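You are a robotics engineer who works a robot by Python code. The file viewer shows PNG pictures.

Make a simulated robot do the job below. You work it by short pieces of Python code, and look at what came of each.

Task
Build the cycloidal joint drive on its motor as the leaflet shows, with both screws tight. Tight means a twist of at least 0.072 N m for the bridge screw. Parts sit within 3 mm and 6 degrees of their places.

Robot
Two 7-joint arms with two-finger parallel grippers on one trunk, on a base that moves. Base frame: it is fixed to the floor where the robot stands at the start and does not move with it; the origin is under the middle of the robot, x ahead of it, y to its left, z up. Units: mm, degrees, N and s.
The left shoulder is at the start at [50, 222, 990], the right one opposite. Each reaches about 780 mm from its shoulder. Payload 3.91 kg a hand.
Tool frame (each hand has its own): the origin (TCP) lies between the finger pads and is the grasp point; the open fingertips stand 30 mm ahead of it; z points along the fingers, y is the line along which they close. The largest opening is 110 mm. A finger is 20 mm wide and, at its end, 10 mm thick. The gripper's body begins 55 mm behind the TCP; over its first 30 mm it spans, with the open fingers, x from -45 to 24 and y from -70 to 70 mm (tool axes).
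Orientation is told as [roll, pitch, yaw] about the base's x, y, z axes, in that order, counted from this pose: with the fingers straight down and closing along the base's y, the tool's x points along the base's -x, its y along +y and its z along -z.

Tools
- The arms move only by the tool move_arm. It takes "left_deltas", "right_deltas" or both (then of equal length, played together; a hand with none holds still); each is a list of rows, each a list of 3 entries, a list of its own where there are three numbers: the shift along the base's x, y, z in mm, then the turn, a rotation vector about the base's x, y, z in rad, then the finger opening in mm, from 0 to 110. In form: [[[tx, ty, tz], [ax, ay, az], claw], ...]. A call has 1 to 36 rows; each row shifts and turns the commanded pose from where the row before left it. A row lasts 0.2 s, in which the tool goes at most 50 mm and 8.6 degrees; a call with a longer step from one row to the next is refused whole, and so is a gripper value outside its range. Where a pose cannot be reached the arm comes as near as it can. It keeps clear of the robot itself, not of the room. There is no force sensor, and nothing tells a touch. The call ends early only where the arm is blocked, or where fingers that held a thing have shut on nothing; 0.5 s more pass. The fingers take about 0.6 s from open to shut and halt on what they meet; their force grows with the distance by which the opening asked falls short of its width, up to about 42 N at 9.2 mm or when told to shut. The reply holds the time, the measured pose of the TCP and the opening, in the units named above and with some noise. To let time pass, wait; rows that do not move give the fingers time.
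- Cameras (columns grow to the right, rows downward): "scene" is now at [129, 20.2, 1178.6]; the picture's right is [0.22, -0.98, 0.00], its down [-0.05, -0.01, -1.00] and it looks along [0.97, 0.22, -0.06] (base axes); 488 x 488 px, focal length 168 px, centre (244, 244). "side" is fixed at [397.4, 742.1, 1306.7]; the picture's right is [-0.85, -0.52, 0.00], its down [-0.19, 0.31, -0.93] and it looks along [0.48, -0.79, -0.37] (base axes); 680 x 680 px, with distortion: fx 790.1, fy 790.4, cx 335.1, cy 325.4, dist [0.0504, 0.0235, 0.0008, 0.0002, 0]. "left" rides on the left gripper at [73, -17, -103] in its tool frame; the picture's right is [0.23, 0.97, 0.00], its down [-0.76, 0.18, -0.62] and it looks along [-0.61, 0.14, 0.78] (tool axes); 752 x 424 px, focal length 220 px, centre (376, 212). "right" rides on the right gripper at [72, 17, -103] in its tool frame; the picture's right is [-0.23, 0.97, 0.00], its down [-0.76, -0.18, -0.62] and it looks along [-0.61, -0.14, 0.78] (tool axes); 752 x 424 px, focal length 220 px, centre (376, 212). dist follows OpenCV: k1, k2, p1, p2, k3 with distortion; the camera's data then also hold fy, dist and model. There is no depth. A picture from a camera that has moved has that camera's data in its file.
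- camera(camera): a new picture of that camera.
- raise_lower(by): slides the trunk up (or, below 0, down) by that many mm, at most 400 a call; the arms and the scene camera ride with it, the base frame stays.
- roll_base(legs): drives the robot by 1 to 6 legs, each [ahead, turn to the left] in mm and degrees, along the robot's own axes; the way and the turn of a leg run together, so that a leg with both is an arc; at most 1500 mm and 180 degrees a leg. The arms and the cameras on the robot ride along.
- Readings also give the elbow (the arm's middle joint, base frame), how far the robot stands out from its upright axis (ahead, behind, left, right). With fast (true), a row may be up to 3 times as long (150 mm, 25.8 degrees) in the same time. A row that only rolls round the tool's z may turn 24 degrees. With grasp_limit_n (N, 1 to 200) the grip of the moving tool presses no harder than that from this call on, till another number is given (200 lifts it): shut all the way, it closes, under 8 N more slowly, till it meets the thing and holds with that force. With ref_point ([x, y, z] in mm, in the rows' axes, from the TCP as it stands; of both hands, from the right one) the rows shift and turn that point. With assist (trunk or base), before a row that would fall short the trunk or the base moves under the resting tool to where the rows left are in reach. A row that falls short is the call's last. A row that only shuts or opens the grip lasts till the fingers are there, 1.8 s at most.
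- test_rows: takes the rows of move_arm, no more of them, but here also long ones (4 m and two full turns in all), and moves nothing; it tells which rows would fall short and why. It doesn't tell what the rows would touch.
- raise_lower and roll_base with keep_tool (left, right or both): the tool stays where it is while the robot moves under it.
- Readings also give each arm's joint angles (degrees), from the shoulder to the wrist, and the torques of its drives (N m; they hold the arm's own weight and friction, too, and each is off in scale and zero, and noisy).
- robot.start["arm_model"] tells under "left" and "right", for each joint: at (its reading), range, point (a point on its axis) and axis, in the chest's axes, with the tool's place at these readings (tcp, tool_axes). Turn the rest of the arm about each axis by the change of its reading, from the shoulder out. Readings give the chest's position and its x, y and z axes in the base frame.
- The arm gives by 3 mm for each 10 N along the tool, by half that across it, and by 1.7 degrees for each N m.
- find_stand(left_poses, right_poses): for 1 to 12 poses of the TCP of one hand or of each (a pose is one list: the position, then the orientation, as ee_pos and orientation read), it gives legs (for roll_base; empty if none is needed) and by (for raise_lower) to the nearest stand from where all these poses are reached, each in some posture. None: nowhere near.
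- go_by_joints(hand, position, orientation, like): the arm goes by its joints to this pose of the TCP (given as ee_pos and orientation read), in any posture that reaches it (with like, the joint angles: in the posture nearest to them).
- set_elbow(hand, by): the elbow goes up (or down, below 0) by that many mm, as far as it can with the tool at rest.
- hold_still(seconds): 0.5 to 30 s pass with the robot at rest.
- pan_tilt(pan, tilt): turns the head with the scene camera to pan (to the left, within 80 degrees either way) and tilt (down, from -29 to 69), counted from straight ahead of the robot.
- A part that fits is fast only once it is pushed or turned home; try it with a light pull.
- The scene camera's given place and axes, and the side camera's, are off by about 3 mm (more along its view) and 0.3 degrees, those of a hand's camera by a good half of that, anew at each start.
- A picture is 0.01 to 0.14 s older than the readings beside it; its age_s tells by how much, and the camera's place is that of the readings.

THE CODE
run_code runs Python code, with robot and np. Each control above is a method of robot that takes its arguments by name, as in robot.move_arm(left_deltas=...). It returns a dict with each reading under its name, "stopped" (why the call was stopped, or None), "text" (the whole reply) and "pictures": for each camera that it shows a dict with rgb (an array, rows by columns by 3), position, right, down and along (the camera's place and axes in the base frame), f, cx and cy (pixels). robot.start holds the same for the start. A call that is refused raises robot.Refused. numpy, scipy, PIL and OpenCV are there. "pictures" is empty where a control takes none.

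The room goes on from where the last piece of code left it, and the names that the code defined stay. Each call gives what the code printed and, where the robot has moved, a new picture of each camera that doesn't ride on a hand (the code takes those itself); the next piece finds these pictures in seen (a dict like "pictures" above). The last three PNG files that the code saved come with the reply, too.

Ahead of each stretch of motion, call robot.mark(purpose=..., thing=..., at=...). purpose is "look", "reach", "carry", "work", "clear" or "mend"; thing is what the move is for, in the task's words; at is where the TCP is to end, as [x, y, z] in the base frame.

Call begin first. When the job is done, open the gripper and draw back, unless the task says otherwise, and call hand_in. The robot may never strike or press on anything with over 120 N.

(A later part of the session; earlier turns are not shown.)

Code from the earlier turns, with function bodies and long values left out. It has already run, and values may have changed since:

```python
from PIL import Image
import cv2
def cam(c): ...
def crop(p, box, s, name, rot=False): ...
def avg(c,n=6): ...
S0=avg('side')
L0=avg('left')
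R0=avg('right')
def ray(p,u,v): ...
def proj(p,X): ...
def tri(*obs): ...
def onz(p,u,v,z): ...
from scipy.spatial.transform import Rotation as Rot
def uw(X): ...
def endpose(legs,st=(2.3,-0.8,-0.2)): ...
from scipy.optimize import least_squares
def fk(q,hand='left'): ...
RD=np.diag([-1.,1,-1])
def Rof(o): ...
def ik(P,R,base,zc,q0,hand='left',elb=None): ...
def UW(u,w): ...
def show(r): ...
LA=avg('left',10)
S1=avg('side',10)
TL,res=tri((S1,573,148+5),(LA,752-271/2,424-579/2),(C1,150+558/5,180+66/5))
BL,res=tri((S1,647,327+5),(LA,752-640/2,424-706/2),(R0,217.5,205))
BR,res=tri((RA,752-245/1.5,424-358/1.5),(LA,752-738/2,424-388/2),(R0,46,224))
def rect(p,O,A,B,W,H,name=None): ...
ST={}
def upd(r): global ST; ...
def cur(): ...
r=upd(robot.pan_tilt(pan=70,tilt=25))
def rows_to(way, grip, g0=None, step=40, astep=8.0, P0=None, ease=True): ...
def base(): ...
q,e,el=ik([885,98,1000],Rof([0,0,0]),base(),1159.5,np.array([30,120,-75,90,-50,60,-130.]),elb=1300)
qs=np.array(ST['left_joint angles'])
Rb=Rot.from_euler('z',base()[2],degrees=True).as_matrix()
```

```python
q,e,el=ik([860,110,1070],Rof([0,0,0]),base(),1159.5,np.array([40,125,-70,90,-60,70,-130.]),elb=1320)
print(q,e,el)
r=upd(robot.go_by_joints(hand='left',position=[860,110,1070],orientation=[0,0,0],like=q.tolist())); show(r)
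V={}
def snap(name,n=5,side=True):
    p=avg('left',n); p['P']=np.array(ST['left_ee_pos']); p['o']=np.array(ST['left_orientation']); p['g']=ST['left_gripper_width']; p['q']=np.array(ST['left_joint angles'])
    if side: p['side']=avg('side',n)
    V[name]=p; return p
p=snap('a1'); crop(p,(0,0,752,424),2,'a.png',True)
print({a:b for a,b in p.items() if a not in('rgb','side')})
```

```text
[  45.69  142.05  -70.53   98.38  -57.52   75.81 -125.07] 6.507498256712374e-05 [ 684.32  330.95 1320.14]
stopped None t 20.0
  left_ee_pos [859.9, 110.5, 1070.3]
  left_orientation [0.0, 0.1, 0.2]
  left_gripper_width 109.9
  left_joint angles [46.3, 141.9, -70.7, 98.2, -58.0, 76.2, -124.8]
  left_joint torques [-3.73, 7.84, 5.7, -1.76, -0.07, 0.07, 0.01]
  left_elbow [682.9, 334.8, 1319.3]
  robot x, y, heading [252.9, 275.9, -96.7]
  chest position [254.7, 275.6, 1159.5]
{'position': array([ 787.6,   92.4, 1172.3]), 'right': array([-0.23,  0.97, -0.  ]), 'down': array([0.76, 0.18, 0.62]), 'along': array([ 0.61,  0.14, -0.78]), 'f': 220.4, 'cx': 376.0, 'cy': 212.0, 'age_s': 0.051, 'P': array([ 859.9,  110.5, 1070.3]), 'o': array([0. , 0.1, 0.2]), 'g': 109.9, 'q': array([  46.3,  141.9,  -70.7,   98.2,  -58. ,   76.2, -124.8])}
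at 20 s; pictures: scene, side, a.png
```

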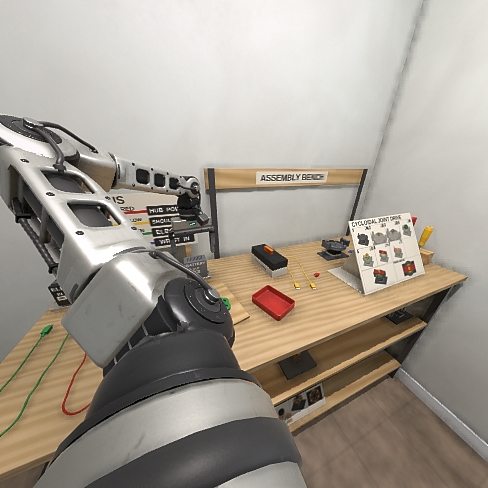

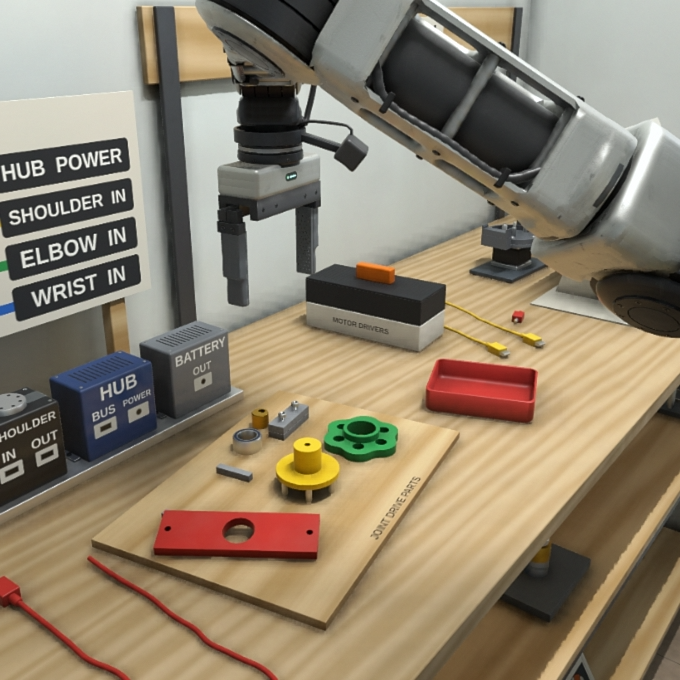

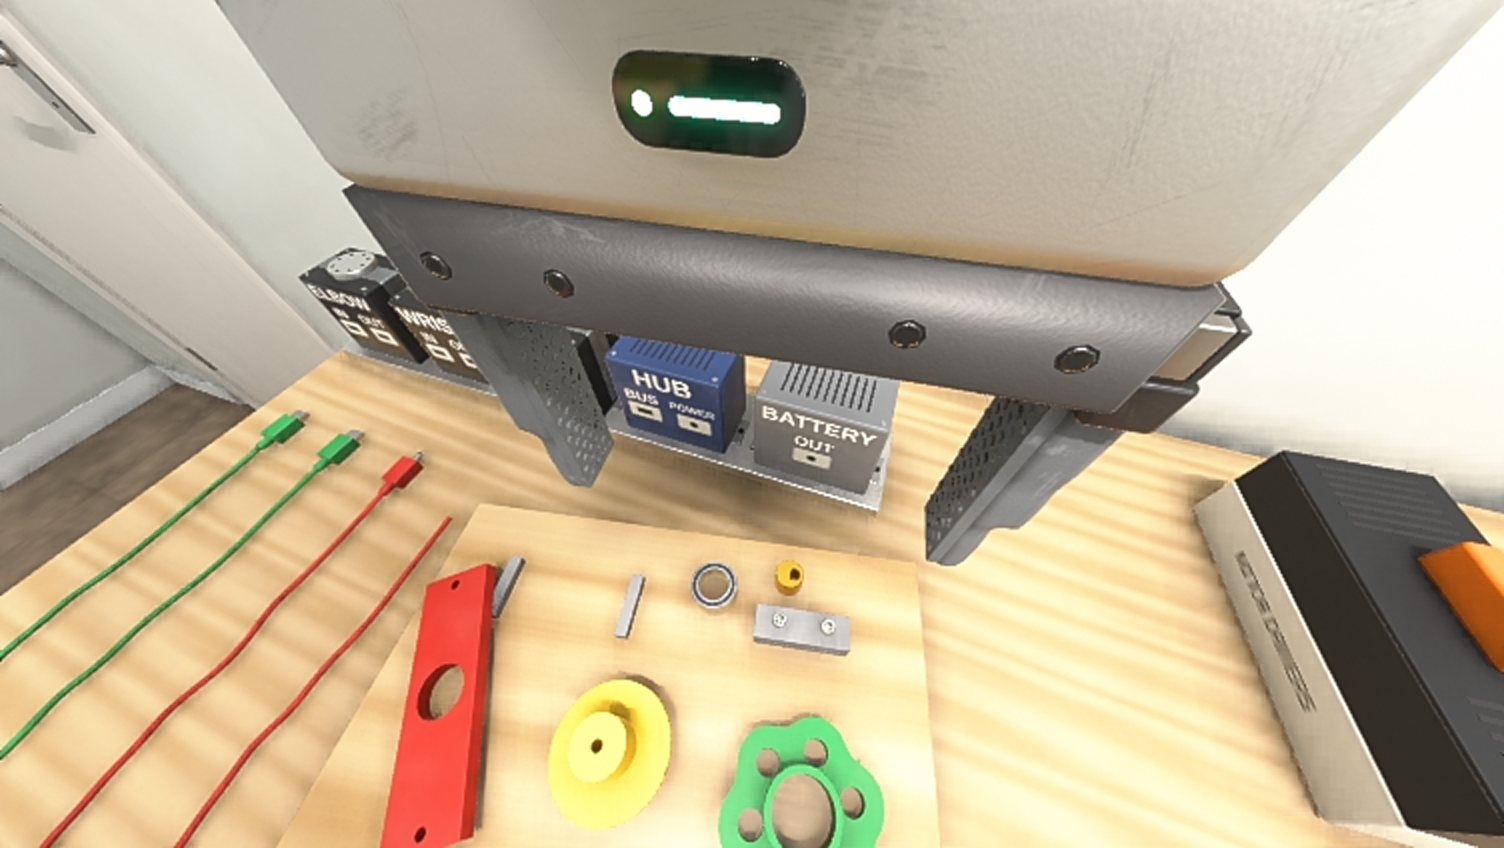

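```python
def top(p,c,z,half=30,s=16,name=None,grid=10):
    # plan view: up = +x, left = +y
    W=int(2*half*s)
    im=rect(p,[c[0]+half,c[1]+half,z],[0,-2*half,0],[-2*half,0,0],W+1,W+1).copy()
    if grid:
        for k in np.arange(np.ceil((c[0]-half)/grid)*grid,c[0]+half,grid):
            y=int(round((c[0]+half-k)*s)); cv2.line(im,(0,y),(14,y),(255,0,255),1); cv2.putText(im,'%d'%k,(16,y+4),0,0.45,(255,0,255),1)
        for k in np.arange(np.ceil((c[1]-half)/grid)*grid,c[1]+half,grid):
            x=int(round((c[1]+half-k)*s)); cv2.line(im,(x,0),(x,14),(255,0,255),1); cv2.putText(im,'%d'%k,(x-14,28),0,0.45,(255,0,255),1)
    if name: Image.fromarray(im).save(name)
    return im
def path(way,grip,step=35,astep=8.0):
    # way: list of (position, orientation as rpy | matrix | None, [extra turn about z])
    P,R=cur(); g0=GR[0]; rows=[]
    for wp in way:
        Q=np.array(wp[0],float); o=wp[1]
        Rt=R if o is None else (o if np.shape(o)==(3,3) else Rof([0,0,o] if np.isscalar(o) else o))
        D=Rt@R.T; dy=np.degrees(np.arctan2(D[1,0]-D[0,1],D[0,0]+D[1,1]))
        if len(wp)>2: dy+=360*np.round((wp[2]-dy)/360)
        res=Rot.from_matrix(Rot.from_euler('z',-dy,degrees=True).as_matrix()@D).as_rotvec()
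        n=max(1,int(np.ceil(max(np.linalg.norm(Q-P)/step,np.hypot(dy,np.degrees(np.linalg.norm(res)))/astep))))
        Rp=np.eye(3)
        for i in range(1,n+1):
            Ri=(Rot.from_euler('z',dy*i/n,degrees=True)*Rot.from_rotvec(res*i/n)).as_matrix()
            rows.append([((Q-P)/n).tolist(),Rot.from_matrix(Ri@Rp.T).as_rotvec().tolist(),float(grip)]); Rp=Ri
        P,R=Q,Rt
    return rows
GR=[110]
def mv(rows,**kw):
    r=upd(robot.move_arm(left_deltas=rows,**kw)); GR[0]=rows[-1][2]
    print('stop:',r['stopped'],'t',r['time_s'],'P',r['left_ee_pos'],'o',r['left_orientation'],'g',r['left_gripper_width'],'\n   q',r['left_joint angles'],'tq',r['left_joint torques'],'elb',r['left_elbow'],'chest',r['chest position'])
    return r
def go(Q,o,grip,step=35,**kw): return mv(path([(Q,o)],grip,step),**kw)
c=onz(V['a1'],752-790/2,424-575/2,874);print(c)
robot.mark(purpose='reach',thing='eccentric cam',at=[892,97,890])
r=go([888,99,960],0,34); print(r['pictures'].keys())
p=snap('a2'); crop(p,(0,0,752,424),2,'a.png',True); top(p,[880,105],874,60,9,'b.png')
```

```text
[897.34  91.78 874.  ]
stop: None t 21.3 P [889.3, 98.5, 959.7] o [0.0, 0.0, -0.3] g 33.7 
   q [49.1, 129.5, -85.3, 92.9, -63.7, 62.4, -125.5] tq [-3.24, 8.88, 5.62, -1.22, -0.06, 0.1, 0.0] elb [725.1, 300.3, 1275.0] chest [254.8, 275.7, 1159.5]
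dict_keys([])
at 21 s; pictures: scene, side, a.png, b.png
```

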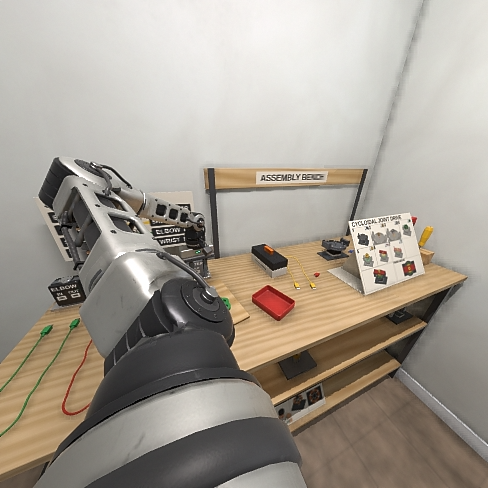

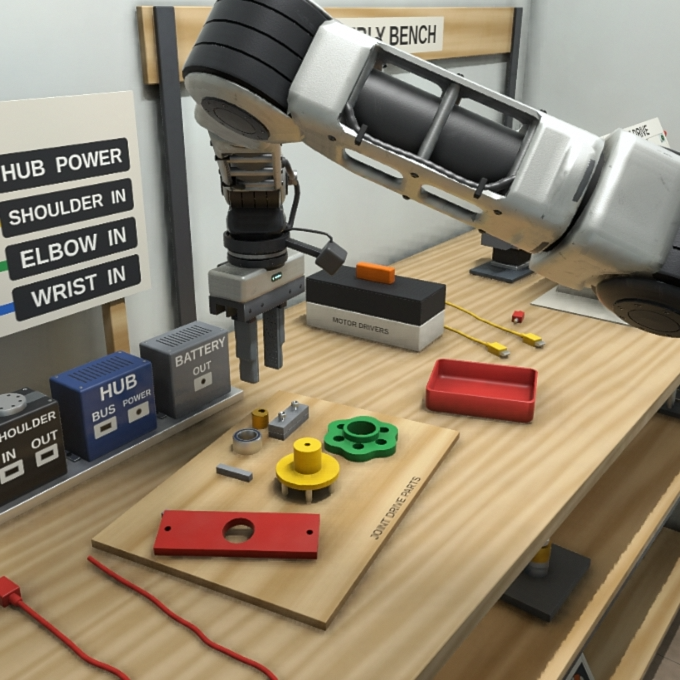

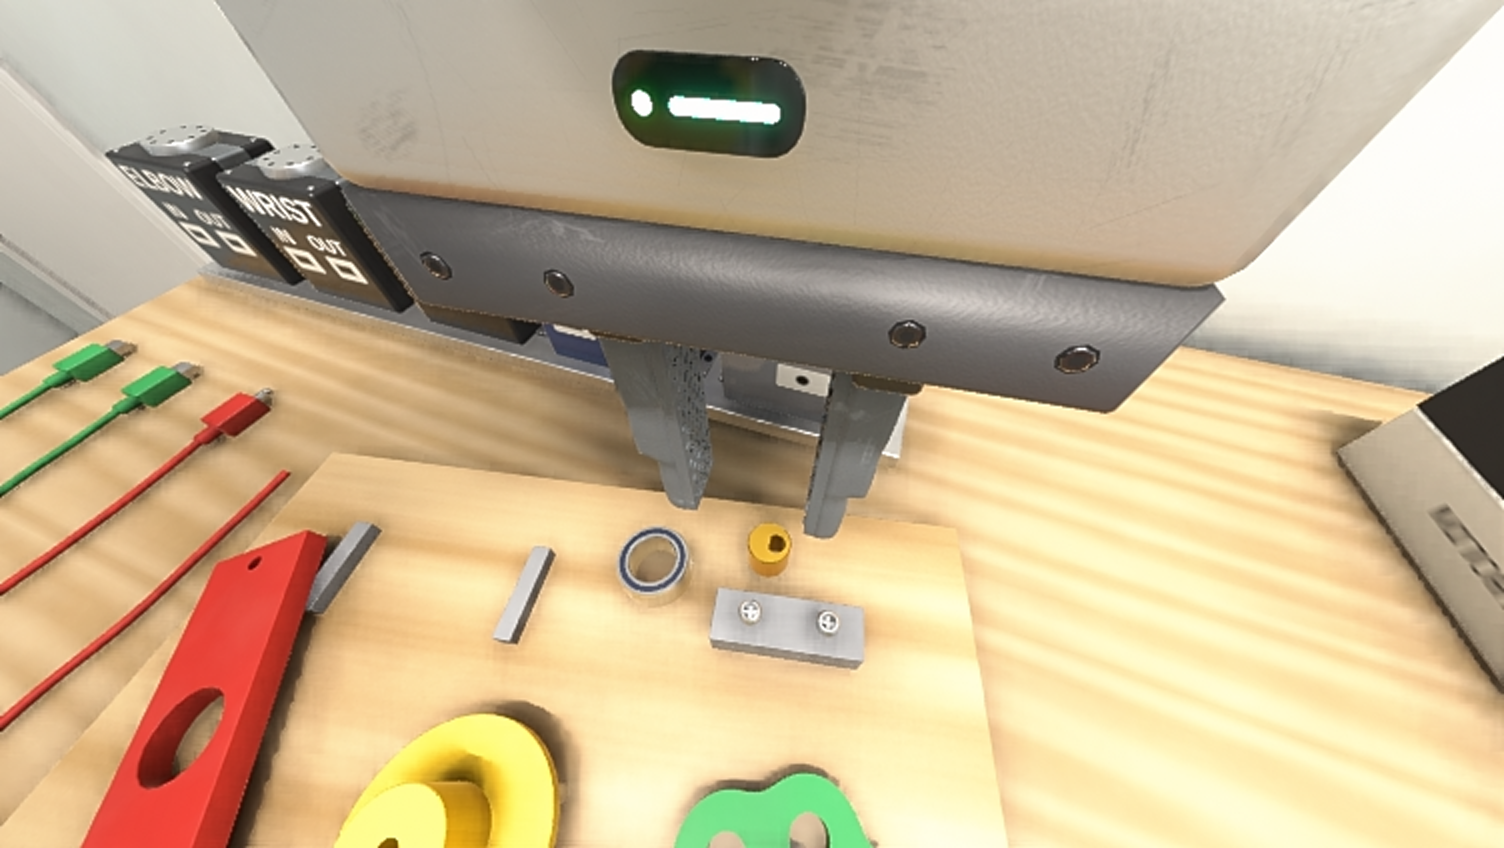

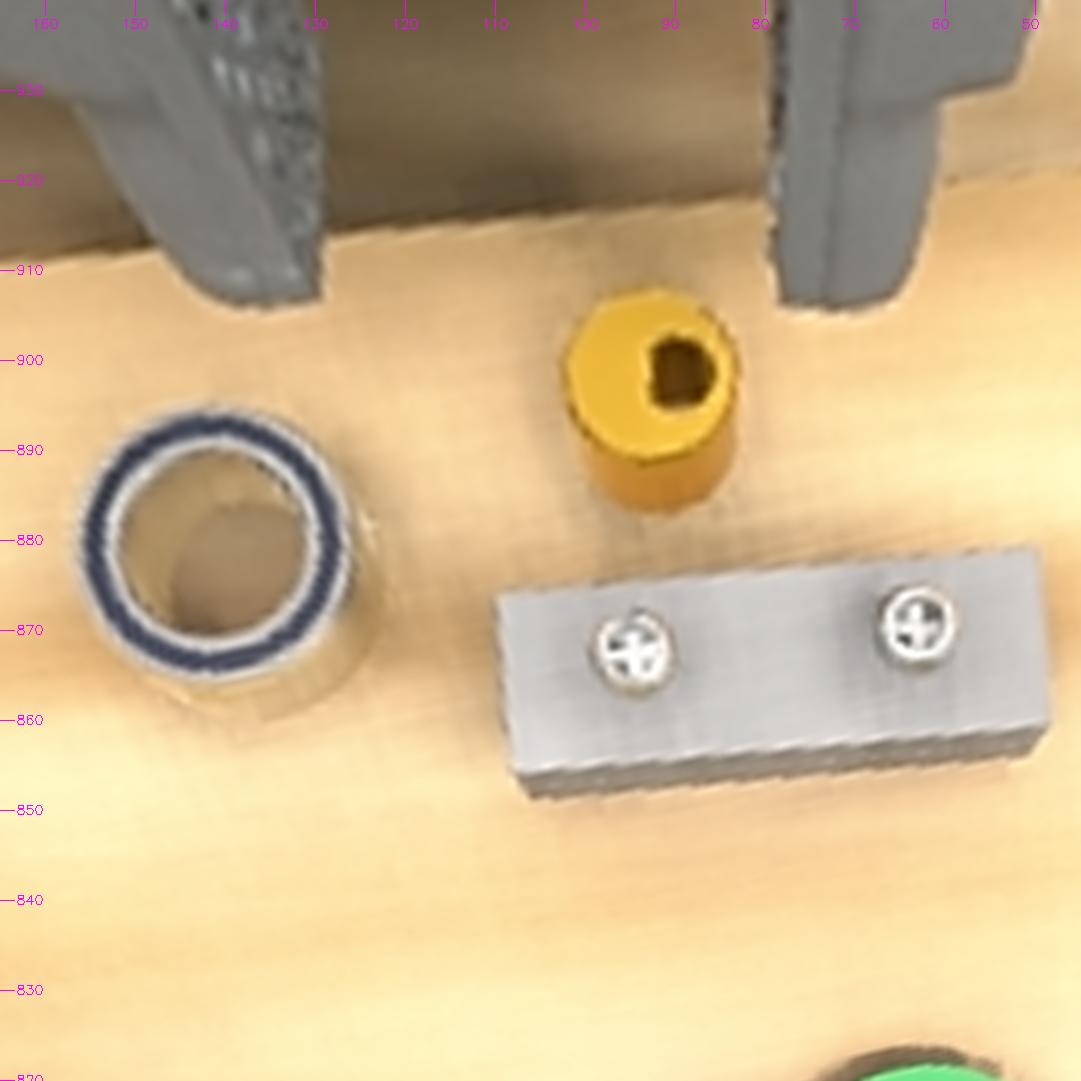

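```python
from scipy.ndimage import map_coordinates, gaussian_filter1d
def Rc(p): return np.c_[p['right'],p['down'],p['along']]
for k in V:
    p=V[k]; R=Rof(p['o']); print(k,R.T@(p['position']-p['P']),np.round(R.T@Rc(p),4).tolist())
def edges(p,X,N,rng=2.5,col=None,sig=0.5):
    # X: 3D points of a model edge, N: 3D outward directions. returns found pixels, 2D normals, strength
    a=proj(p,X); t=np.gradient(a,axis=0); n=np.c_[t[:,1],-t[:,0]]; n/=np.linalg.norm(n,axis=1)[:,None]+1e-9
    n*=np.sign(((proj(p,X+0.1*N)-a)*n).sum(1))[:,None]
    s=np.arange(-rng-1,rng+1.01,0.1); pts=a[:,None]+s[None,:,None]*n[:,None]
    im=p['rgb'].astype(np.float32)
    pr=cv2.remap(im,pts[...,0].astype(np.float32),pts[...,1].astype(np.float32),cv2.INTER_CUBIC)
    g=gaussian_filter1d(pr,sig/0.1,axis=1,order=1)*10
    m=np.linalg.norm(g,axis=2) if col is None else g@(np.array(col)/np.linalg.norm(col))
    m[:,np.abs(s)>rng]=-1e9; i=m.argmax(1)
    w=m[np.arange(len(i)),i]*(np.abs(s[i])<rng-0.15)
    return a+s[i][:,None]*n,n,np.maximum(w,0)
def circ(c,r,a=None,R=np.eye(3)):
    a=np.radians(np.arange(0,360,6) if a is None else a); N=np.c_[np.cos(a),np.sin(a),0*a]@R.T
    return np.array(c)+r*N,N
def fitcirc(ps,c,r,fix=(),a=None,col=None,rng=2.5,R=np.eye(3),it=4):
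    x=np.array([*c,r],float); free=[i for i in range(4) if 'xyzr'[i] not in fix]
    for k in range(it):
        obs=[edges(p,*circ(x[:3],x[3],a,R),rng=rng if k<2 else min(rng,1.3),col=col) for p in ps]
        def f(y):
            xx=x.copy();xx[free]=y;X,_=circ(xx[:3],xx[3],a,R)
            return np.concatenate([((proj(p,X)-e)*n).sum(1)*np.minimum(1,w/(np.median(w)+1e-6)) for p,(e,n,w) in zip(ps,obs)])
        s=least_squares(f,x[free],loss='soft_l1',f_scale=0.25); x[free]=s.x
    return x,np.sqrt(np.mean(s.fun**2))
def over(p,curves,c,half=40,s=12,name=None,rot=True):
    u,v=np.round(proj(p,c)[0]).astype(int) if len(c)==3 else c
    M=np.array([[s,0,-(u-half)*s],[0,s,-(v-half)*s]],float)
    im=cv2.warpAffine(p['rgb'],M,(2*half*s,2*half*s),flags=cv2.INTER_CUBIC)
    cols=[(255,0,255),(0,255,255),(255,0,0),(0,0,255),(0,255,0)]
    for j,X in enumerate(curves):
        for q in proj(p,X): cv2.circle(im,(int(round((q[0]-u+half)*s)),int(round((q[1]-v+half)*s))),1 if len(np.atleast_2d(X))>8 else 3,cols[j%5],-1)
    if rot: im=np.ascontiguousarray(im[::-1,::-1])
    if name: Image.fromarray(im).save(name)
    return im
ps=[V['a1'],V['a2']]
print('cam top',fitcirc(ps,[898.3,92.7,874],9.5))
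print('bearing dark ring outer',fitcirc(ps,[879.5,141.3,874],14.2,col=[1,1,1],rng=1.5))
print('bearing dark ring inner',fitcirc(ps,[879.5,141.3,874],12,col=[-1,-1,-1],rng=1.5))
def px(u,v,s=2): return 752-0.5-u/s,424-0.5-v/s
for nm,A,B,S in [('board far l',(481,504),(331,453),(92,541)),('board far r',(917,561),(958,528),(279,391)),('bridge hole',(455,584),(254,562),(130+150/4-.5,380+594/4-.5)),('flange hole',(597,746),(389,850),(130+710/4-.5,380+258/4-.5))]:
    X,res=tri((ps[0],*px(*A)),(ps[1],*px(*B))); print(nm,X,res,proj(S1,X)-S)
crop(V['a2'],(310,140,460,260),8,'a.png',True)
crop(V['a1'],(170,130,540,280),4,'b.png',True)
crop(V['a2']['side'],(210,290,320,460),7,'c.png')
```

```text
a1 [  72.54  -17.85 -101.87] [[0.2268, -0.7602, -0.6088], [0.974, 0.1773, 0.1414], [0.0005, -0.6249, 0.7806]]
a2 [  72.22  -16.18 -103.  ] [[0.227, -0.7617, -0.607], [0.9738, 0.1771, 0.1422], [-0.0007, -0.6234, 0.782]]
cam top (array([893.86,  91.96, 885.29,   8.76]), np.float64(0.4607795006472833))
bearing dark ring outer (array([875.61, 137.79, 885.84,  13.34]), np.float64(0.1625635785369488))
bearing dark ring inner (array([875.56, 137.68, 886.02,  11.35]), np.float64(0.17267049199053133))
board far l [898.3  332.15 868.14] [array([0., 0.]), array([-0., -0.])] [[  9.61 -14.72]]
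board far r [937.77   0.49 850.47] [array([0.1, 0.1]), array([-0.1, -0.1])] [[-1.79  3.34]]
bridge hole [838.64 304.96 878.99] [array([-0.1,  0.3]), array([ 0.2, -0.4])] [[ 3.56 -7.08]]
flange hole [781.7  167.54 909.46] [array([0.2, 1. ]), array([-0.1, -2.1])] [[-0.45 -2.07]]
at 21 s; pictures: a.png, b.png, c.png
```

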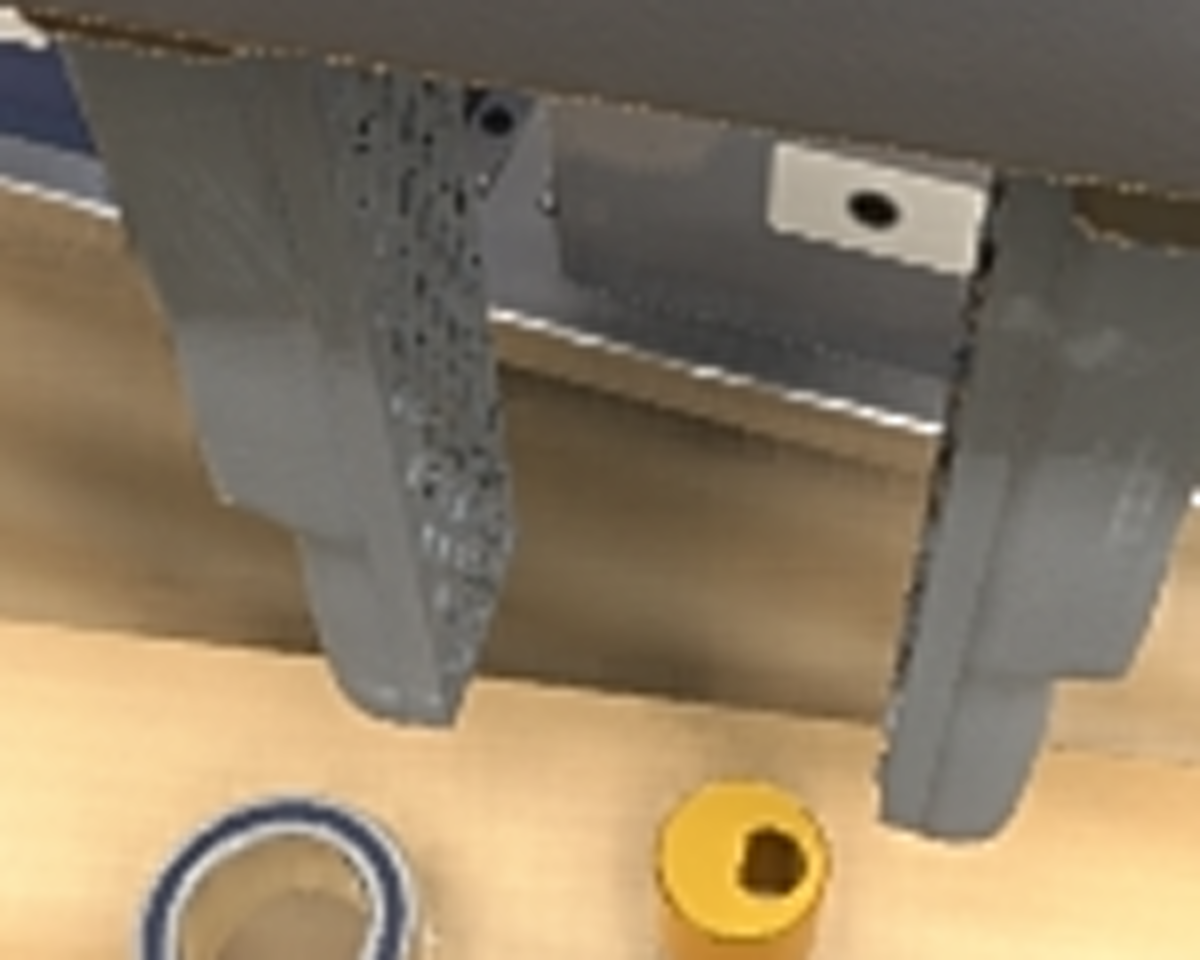

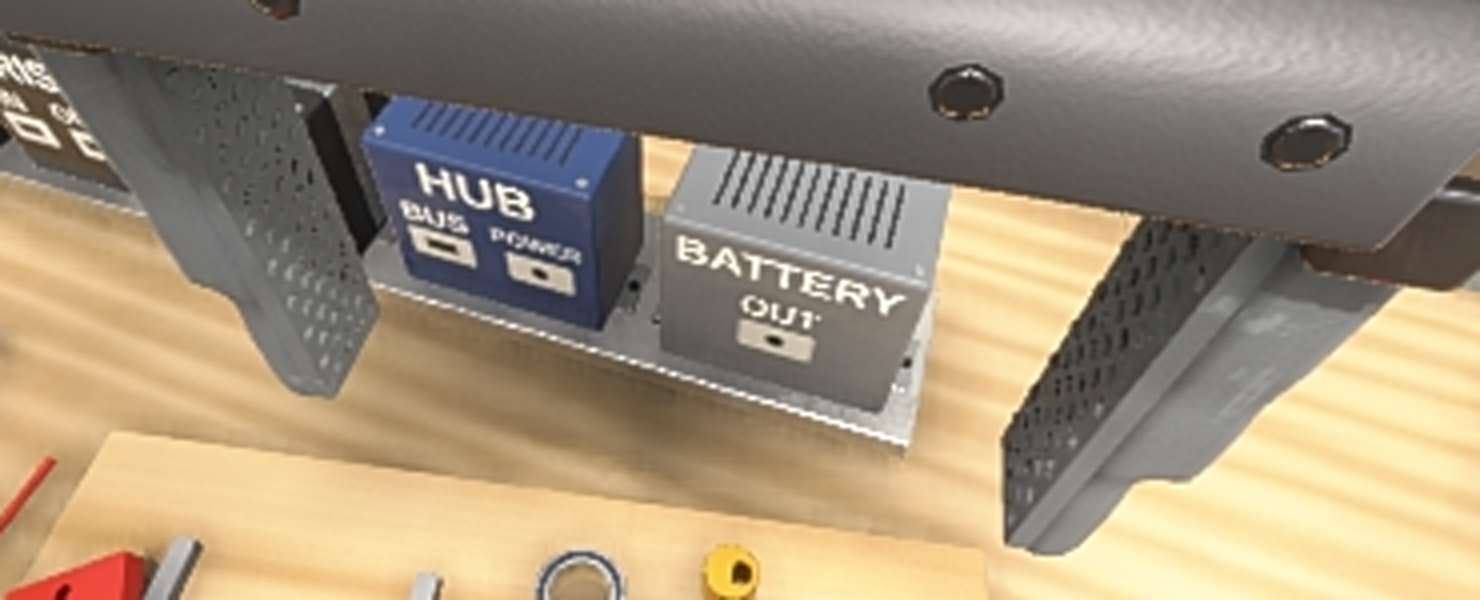

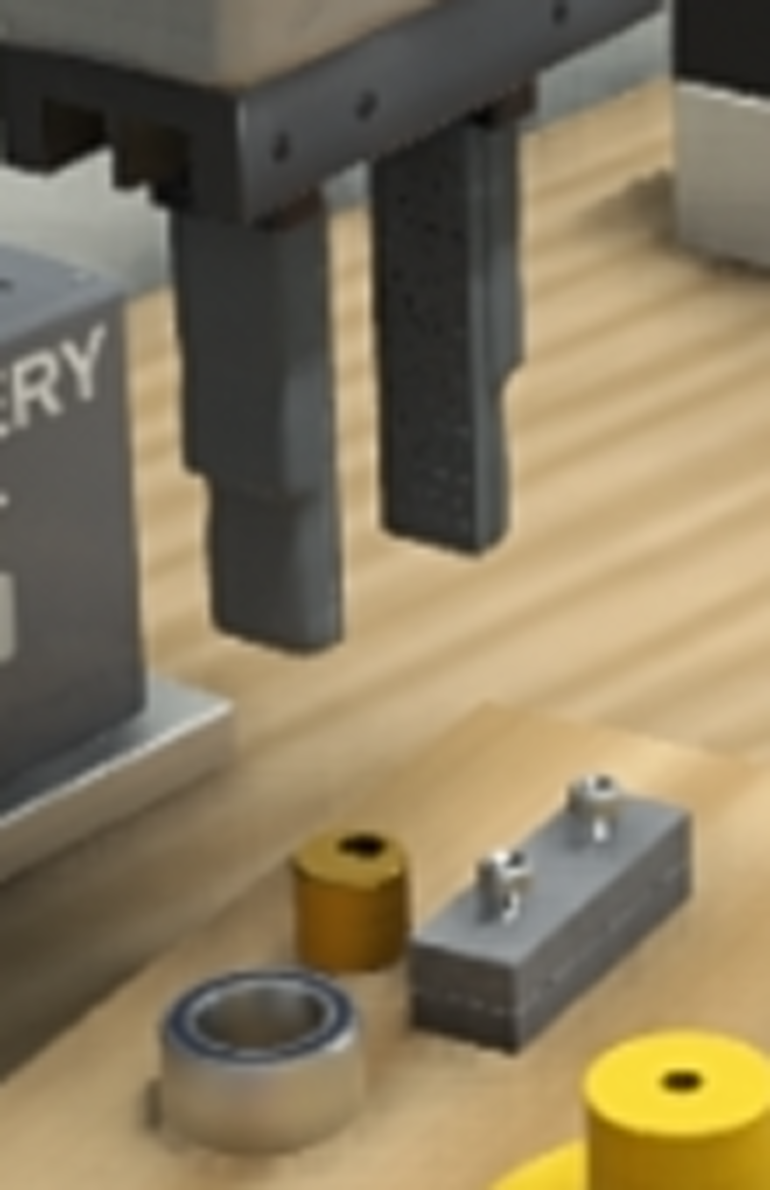

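```python
for p,P,o in [(L0,[473.5,315.1,1074.9],[0,0,.1]),(LA,[474.9,-507.7,1244.5],[0,0,-96.9])]:
    R=Rof(o); print(R.T@(p['position']-P),np.round(R.T@Rc(p),4).tolist())
for i in range(3):
    p=cam('left'); print(p['position'],p['along'].tolist())
print(V['a2']['position'])
t=robot.test_rows(left_deltas=[[[0,0,-1],[0,0,0],34]]); print({k:v for k,v in t.items() if k!='pictures'})
for k in V:
    p=V[k]; a,R,_,_=fk(p['q']); A=np.array(ST['chest axes']).T
    print(k,A@a+ST['chest position']-p['P'])
# fingertips in tool frame
CT=dict(position=np.array([72.5,-17.2,-102.6]),right=np.array([0.227,0.9739,0]),down=np.array([-0.761,0.1773,-0.624]),along=np.array([-0.6078,0.1418,0.7813]),f=220.4,cx=375.5,cy=211.5)
def cpx(box,s,u,v): return box[2]-0.5-u/s, box[3]-0.5-v/s
def sh(p,d): q=dict(p); q['position']=p['position']-np.array(d); return q
b2=(310,140,460,260); b1=(170,130,540,280)
print('+y near',tri((sh(CT,[0,109.9/2,0]),*cpx(b1,4,333,398)),(sh(CT,[0,33.7/2,0]),*cpx(b2,8,452,724))))
print('+y far',tri((sh(CT,[0,109.9/2,0]),*cpx(b1,4,379,316)),(sh(CT,[0,33.7/2,0]),*cpx(b2,8,516,540))))
print('-y near',tri((sh(CT,[0,-109.9/2,0]),*cpx(b1,4,1006,543)),(sh(CT,[0,-33.7/2,0]),*cpx(b2,8,882,821))))
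```

```text
[  72.53  -17.57 -102.7 ] [[0.2265, -0.7616, -0.6072], [0.974, 0.1771, 0.1411], [0.0001, -0.6234, 0.7819]]
[  71.33  -15.68 -103.4 ] [[0.2269, -0.7617, -0.6069], [0.9739, 0.1781, 0.1405], [0.001, -0.6229, 0.7822]]
[ 817.    82.7 1062.7] [0.6077, 0.139, -0.782]
[ 817.    82.7 1062.7] [0.6077, 0.139, -0.782]
[ 817.    82.7 1062.7] [0.6077, 0.139, -0.782]
[ 817.    82.7 1062.7]
{'stopped': None, 'text': 'every row is in reach', 'every row is in reach': ''}
a1 [ 0.74 -0.81 -0.84]
a2 [ 0.8  -0.2  -0.26]
+y near (array([ 9.57, -0.67, 28.81]), [array([-0. ,  0.2]), array([ 0.1, -0.2])])
+y far (array([-9.17, -0.58, 29.58]), [array([-0.1,  0.7]), array([ 0.1, -0.6])])
-y near (array([ 9.48, -2.91, 29.58]), [array([0., 0.]), array([0., 0.])])
at 21 s; pictures: scene, side
```

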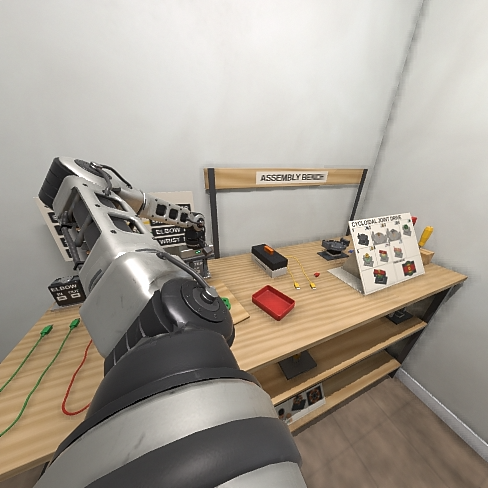

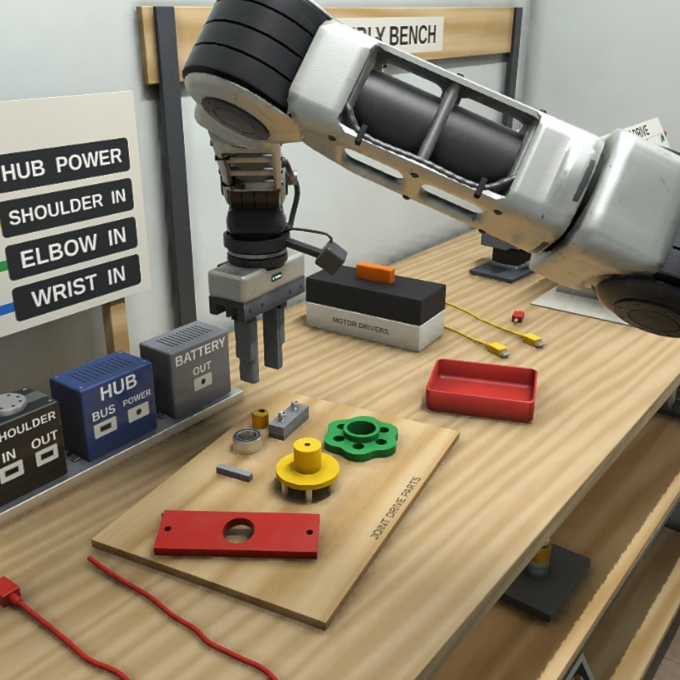

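```python
CAMT=np.array([72.3,-15.4,-102.0])   # my estimate of the true place in the tool frame
CAMN=np.array([72.5,-17.2,-102.6])   # place as reported
RCT=Rc(CT); U_,_,Vt_=np.linalg.svd(RCT); RCT=U_@Vt_
def fixp(p):
    if 'raw' not in p: p['raw']=(p['position'].copy(),Rc(p))
    Rt=p['raw'][1]@RCT.T; p['Rt']=Rt; p['Pc']=p['raw'][0]-Rt@CAMN
    p['position']=p['Pc']+Rt@CAMT; p['cx']=375.5; p['cy']=211.5
    return p
for k in V: fixp(V[k]); print(V[k]['Pc'],V[k]['P'])
p=V['a2']; s=p['side']
for t,uv in [([-10,-17.9,30],(385,533)),([10,-17.9,30],(478,553))]:
    print(proj(s,p['Pc']+p['Rt']@t)-(np.array([210,290])+np.array(uv)/7-.5))
crop(V['a1']['side'],(210,190,330,320),7,'a.png')
p=V['a1']; print(proj(s,[p['Pc']+p['Rt']@t for t in [[-10,-56,30],[10,-56,30]]]), (proj(s,[p['Pc']+p['Rt']@t for t in [[-10,-56,30],[10,-56,30]]])-[210,190]+.5)*7)
```

```text
[ 859.99  109.81 1069.66] [ 859.9  110.5 1070.3]
[889.48  99.58 960.02] [889.3  98.5 959.7]
[[-2.76  1.25]]
[[-1.84  2.23]]
[[294.71 273.27]
 [309.9  276.16]] [[596.44 586.37]
 [702.79 606.63]]
at 21 s; pictures: a.png
```

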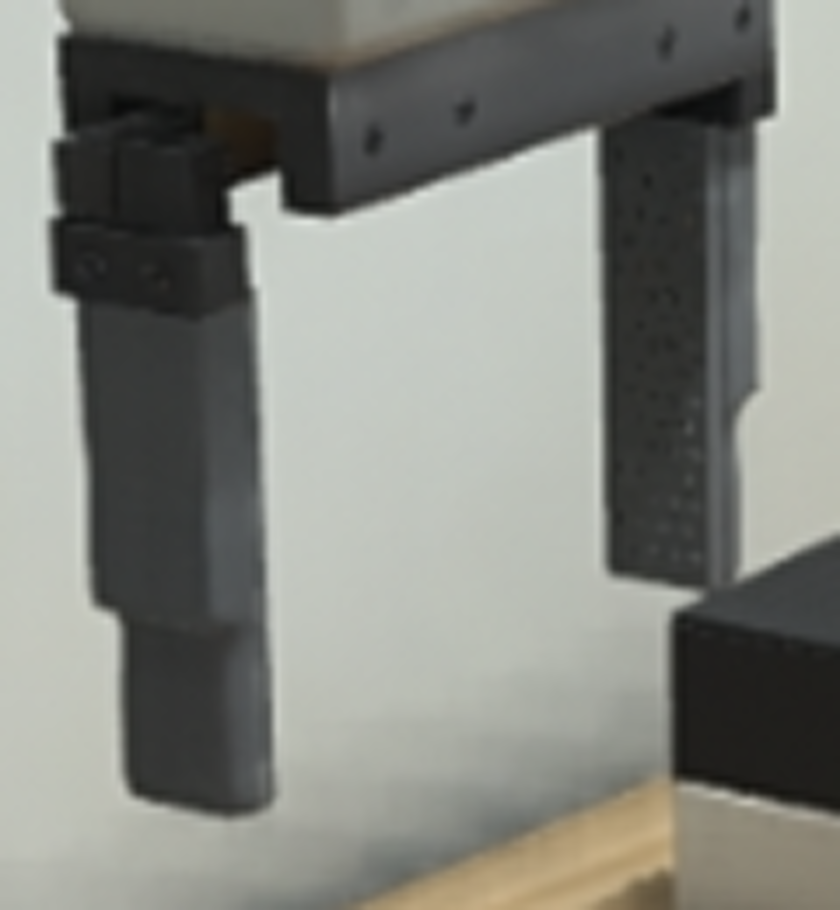

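```python
def fixs(s): s['cx']=335.1+1.7; s['cy']=325.4-2.1; return s
fixs(S0);fixs(S1)
for k in V: fixs(V[k]['side'])
def snap(name,n=5,side=True):
    p=avg('left',n); p['P']=np.array(ST['left_ee_pos']); p['o']=np.array(ST['left_orientation']); p['g']=ST['left_gripper_width']; p['q']=np.array(ST['left_joint angles']); p['st']=ST
    if side: p['side']=fixs(avg('side',n))
    V[name]=fixp(p)
    a,R,_,_=fk(p['q']); p['Pq']=np.array(ST['chest axes']).T@a+ST['chest position']
    print(name,'TCP by camera',p['Pc'],'read',p['P'],'by joints',p['Pq'],'rpy',Rot.from_matrix(p['Rt']@RD).as_euler('xyz',degrees=True)); return p
for k in ['a1','a2']:
    ps=[V[k],S1]
    print('bearing dark ring outer',fitcirc(ps,[879.5,141.3,874],14.2,col=[1,1,1],rng=2.5))
    print('cam hole',tri((V[k],*proj(V[k],fitcirc([V[k]],[898.5,91.3,874],4,fix='z',col=[1,1,0])[0][:3])[0]),(S1,220+503/12-.5,390+248/12-.5)))
for nm,A,B,S in [('board far l',(481,504),(331,453),(92,541)),('board far r',(917,561),(958,528),(279,390)),('bridge hole',(455,584),(254,562),(130+150/4-.5,380+594/4-.5)),('flange hole',(597,746),(389,850),(130+710/4-.5,380+258/4-.5)),('holder top',(754,639),(710,640),(220+762/12-.5,390+452/12-.5))]:
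    print(nm,tri((V['a1'],*px(*A)),(S1,*S)),tri((V['a2'],*px(*B)),(S1,*S)))
```

```text
bearing dark ring outer (array([879.68, 142.26, 874.16,  14.23]), np.float64(0.22599729026775278))
cam hole (array([897.7 ,  90.52, 876.11]), [array([0. , 0.1]), array([0.2, 0. ])])
bearing dark ring outer (array([879.68, 143.47, 874.64,  14.18]), np.float64(0.28206908504442046))
cam hole (array([897.38,  91.52, 876.8 ]), [array([-0. , -0.3]), array([-0.2, -0.1])])
board far l (array([902.62, 343.81, 856.08]), [array([-0. , -0.4]), array([-0.6, -0.4])]) (array([901.39, 345.4 , 858.29]), [array([-0.1, -1.3]), array([-1.2, -1.1])])
board far r (array([935.02,   4.55, 856.28]), [array([-0.1, -0.3]), array([-0.3, -0.1])]) (array([934.23,   5.46, 856.86]), [array([-0.1, -0.3]), array([-0.2, -0.1])])
bridge hole (array([839.67, 311.51, 873.  ]), [array([ 0. , -0.1]), array([-0.2, -0.1])]) (array([839.36, 312.38, 873.99]), [array([-0.1, -0.8]), array([-0.7, -0.4])])
flange hole (array([781.42, 170.22, 906.18]), [array([0., 0.]), array([ 0., -0.])]) (array([781.61, 171.14, 906.65]), [array([ 0.1, -1.7]), array([-0.6, -0.1])])
holder top (array([853.43, 108.7 , 874.99]), [array([0.2, 0.9]), array([0.9, 0.1])]) (array([853.78, 109.76, 875.6 ]), [array([0. , 0.1]), array([ 0.1, -0. ])])
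at 21 s; pictures: none, as the robot has not moved
```

```python
robot.mark(purpose='reach',thing='eccentric cam',at=[897,94,892])
r=go([897,94.2,912],0,30)
p=snap('a3')
x,e=fitcirc([p],[897.2,94.3,876.5],9.5,fix='z');print(x,e)
top(p,[890,100],876.5,30,16,'a.png'); crop(p['side'],(210,340,320,460),7,'b.png')
```

```text
stop: None t 22.0 P [895.7, 93.0, 910.1] o [0.0, 0.1, 0.1] g 30.0 
   q [50.1, 123.4, -91.9, 89.1, -64.2, 56.4, -125.5] tq [-2.3, 9.13, 5.35, -1.06, -0.07, 0.1, 0.01] elb [738.3, 282.9, 1254.4] chest [254.9, 275.6, 1159.5]
a3 TCP by camera [897.72  94.65 910.4 ] read [895.7  93.  910.1] by joints [897.84  93.55 910.72] rpy [0.06 0.25 0.11]
[898.07  94.93 876.5    9.05] 0.19423507516494654
at 22 s; pictures: scene, side, a.png, b.png
```

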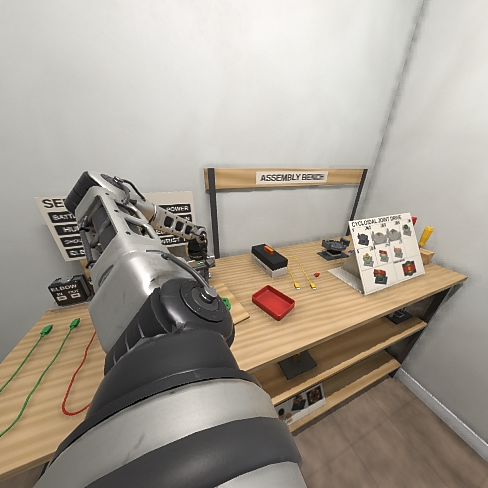

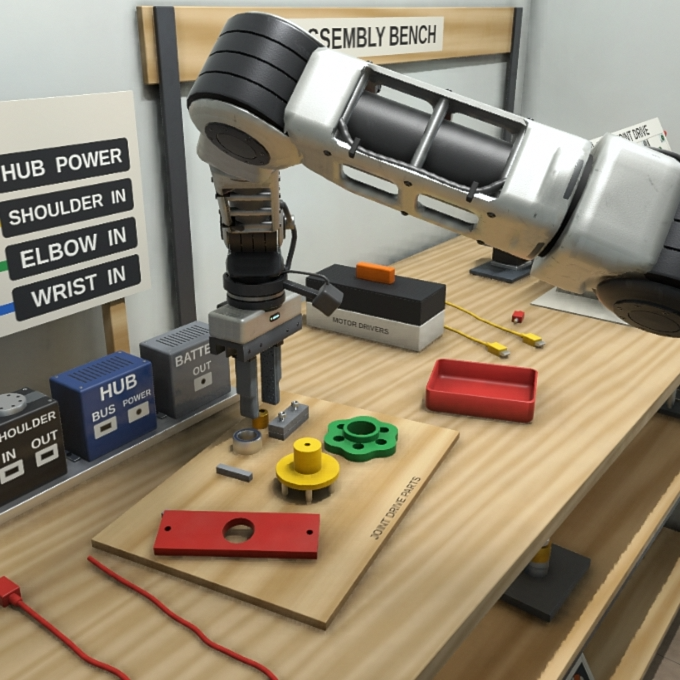

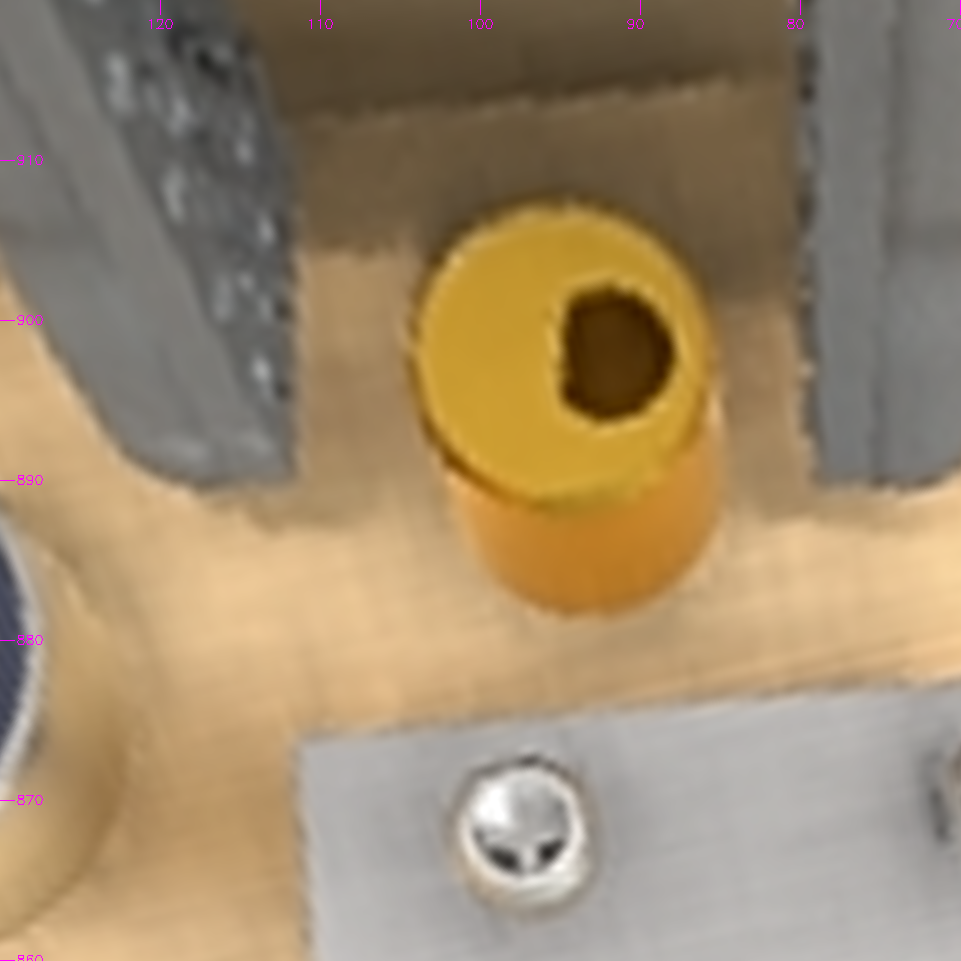

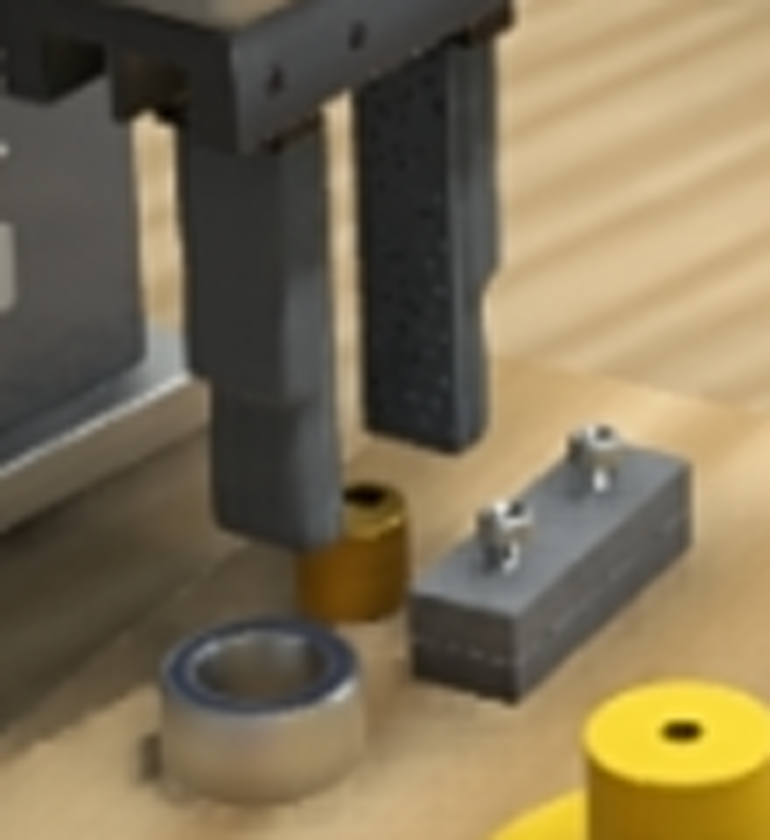

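```python
def rel(d,grip,n=1,rv=0):
    rv=np.array([0,0,rv] if np.isscalar(rv) else rv,float)
    return [[(np.array(d,float)/n).tolist(),np.radians(rv/n).tolist(),float(grip)] for _ in range(n)]
r=mv(rel([0.2,0.2,-19],30,2)+rel([0,0,0],30)+rel([0,0,0],0),grasp_limit_n=40)
p=snap('a4')
x,e=fitcirc([p],[897.2,94.3,876.5],9.5,fix='z');print(x,e)
top(p,[897,95],876.5,20,24,'a.png'); crop(p['side'],(210,340,320,460),7,'b.png')
```

```text
stop: None t 23.3 P [895.9, 95.2, 891.6] o [0.0, 0.1, 0.1] g 18.1 
   q [50.4, 121.5, -94.7, 88.3, -64.2, 53.7, -125.7] tq [-2.41, 9.04, 5.15, -1.3, 0.05, 0.18, -0.03] elb [743.3, 276.3, 1248.5] chest [254.8, 275.7, 1159.4]
a4 TCP by camera [896.55  95.31 893.04] read [895.9  95.2 891.6] by joints [897.77  94.48 892.21] rpy [0.14 0.16 0.21]
[897.47  95.59 876.5    9.13] 0.18020973380703678
at 23 s; pictures: scene, side, a.png, b.png
```

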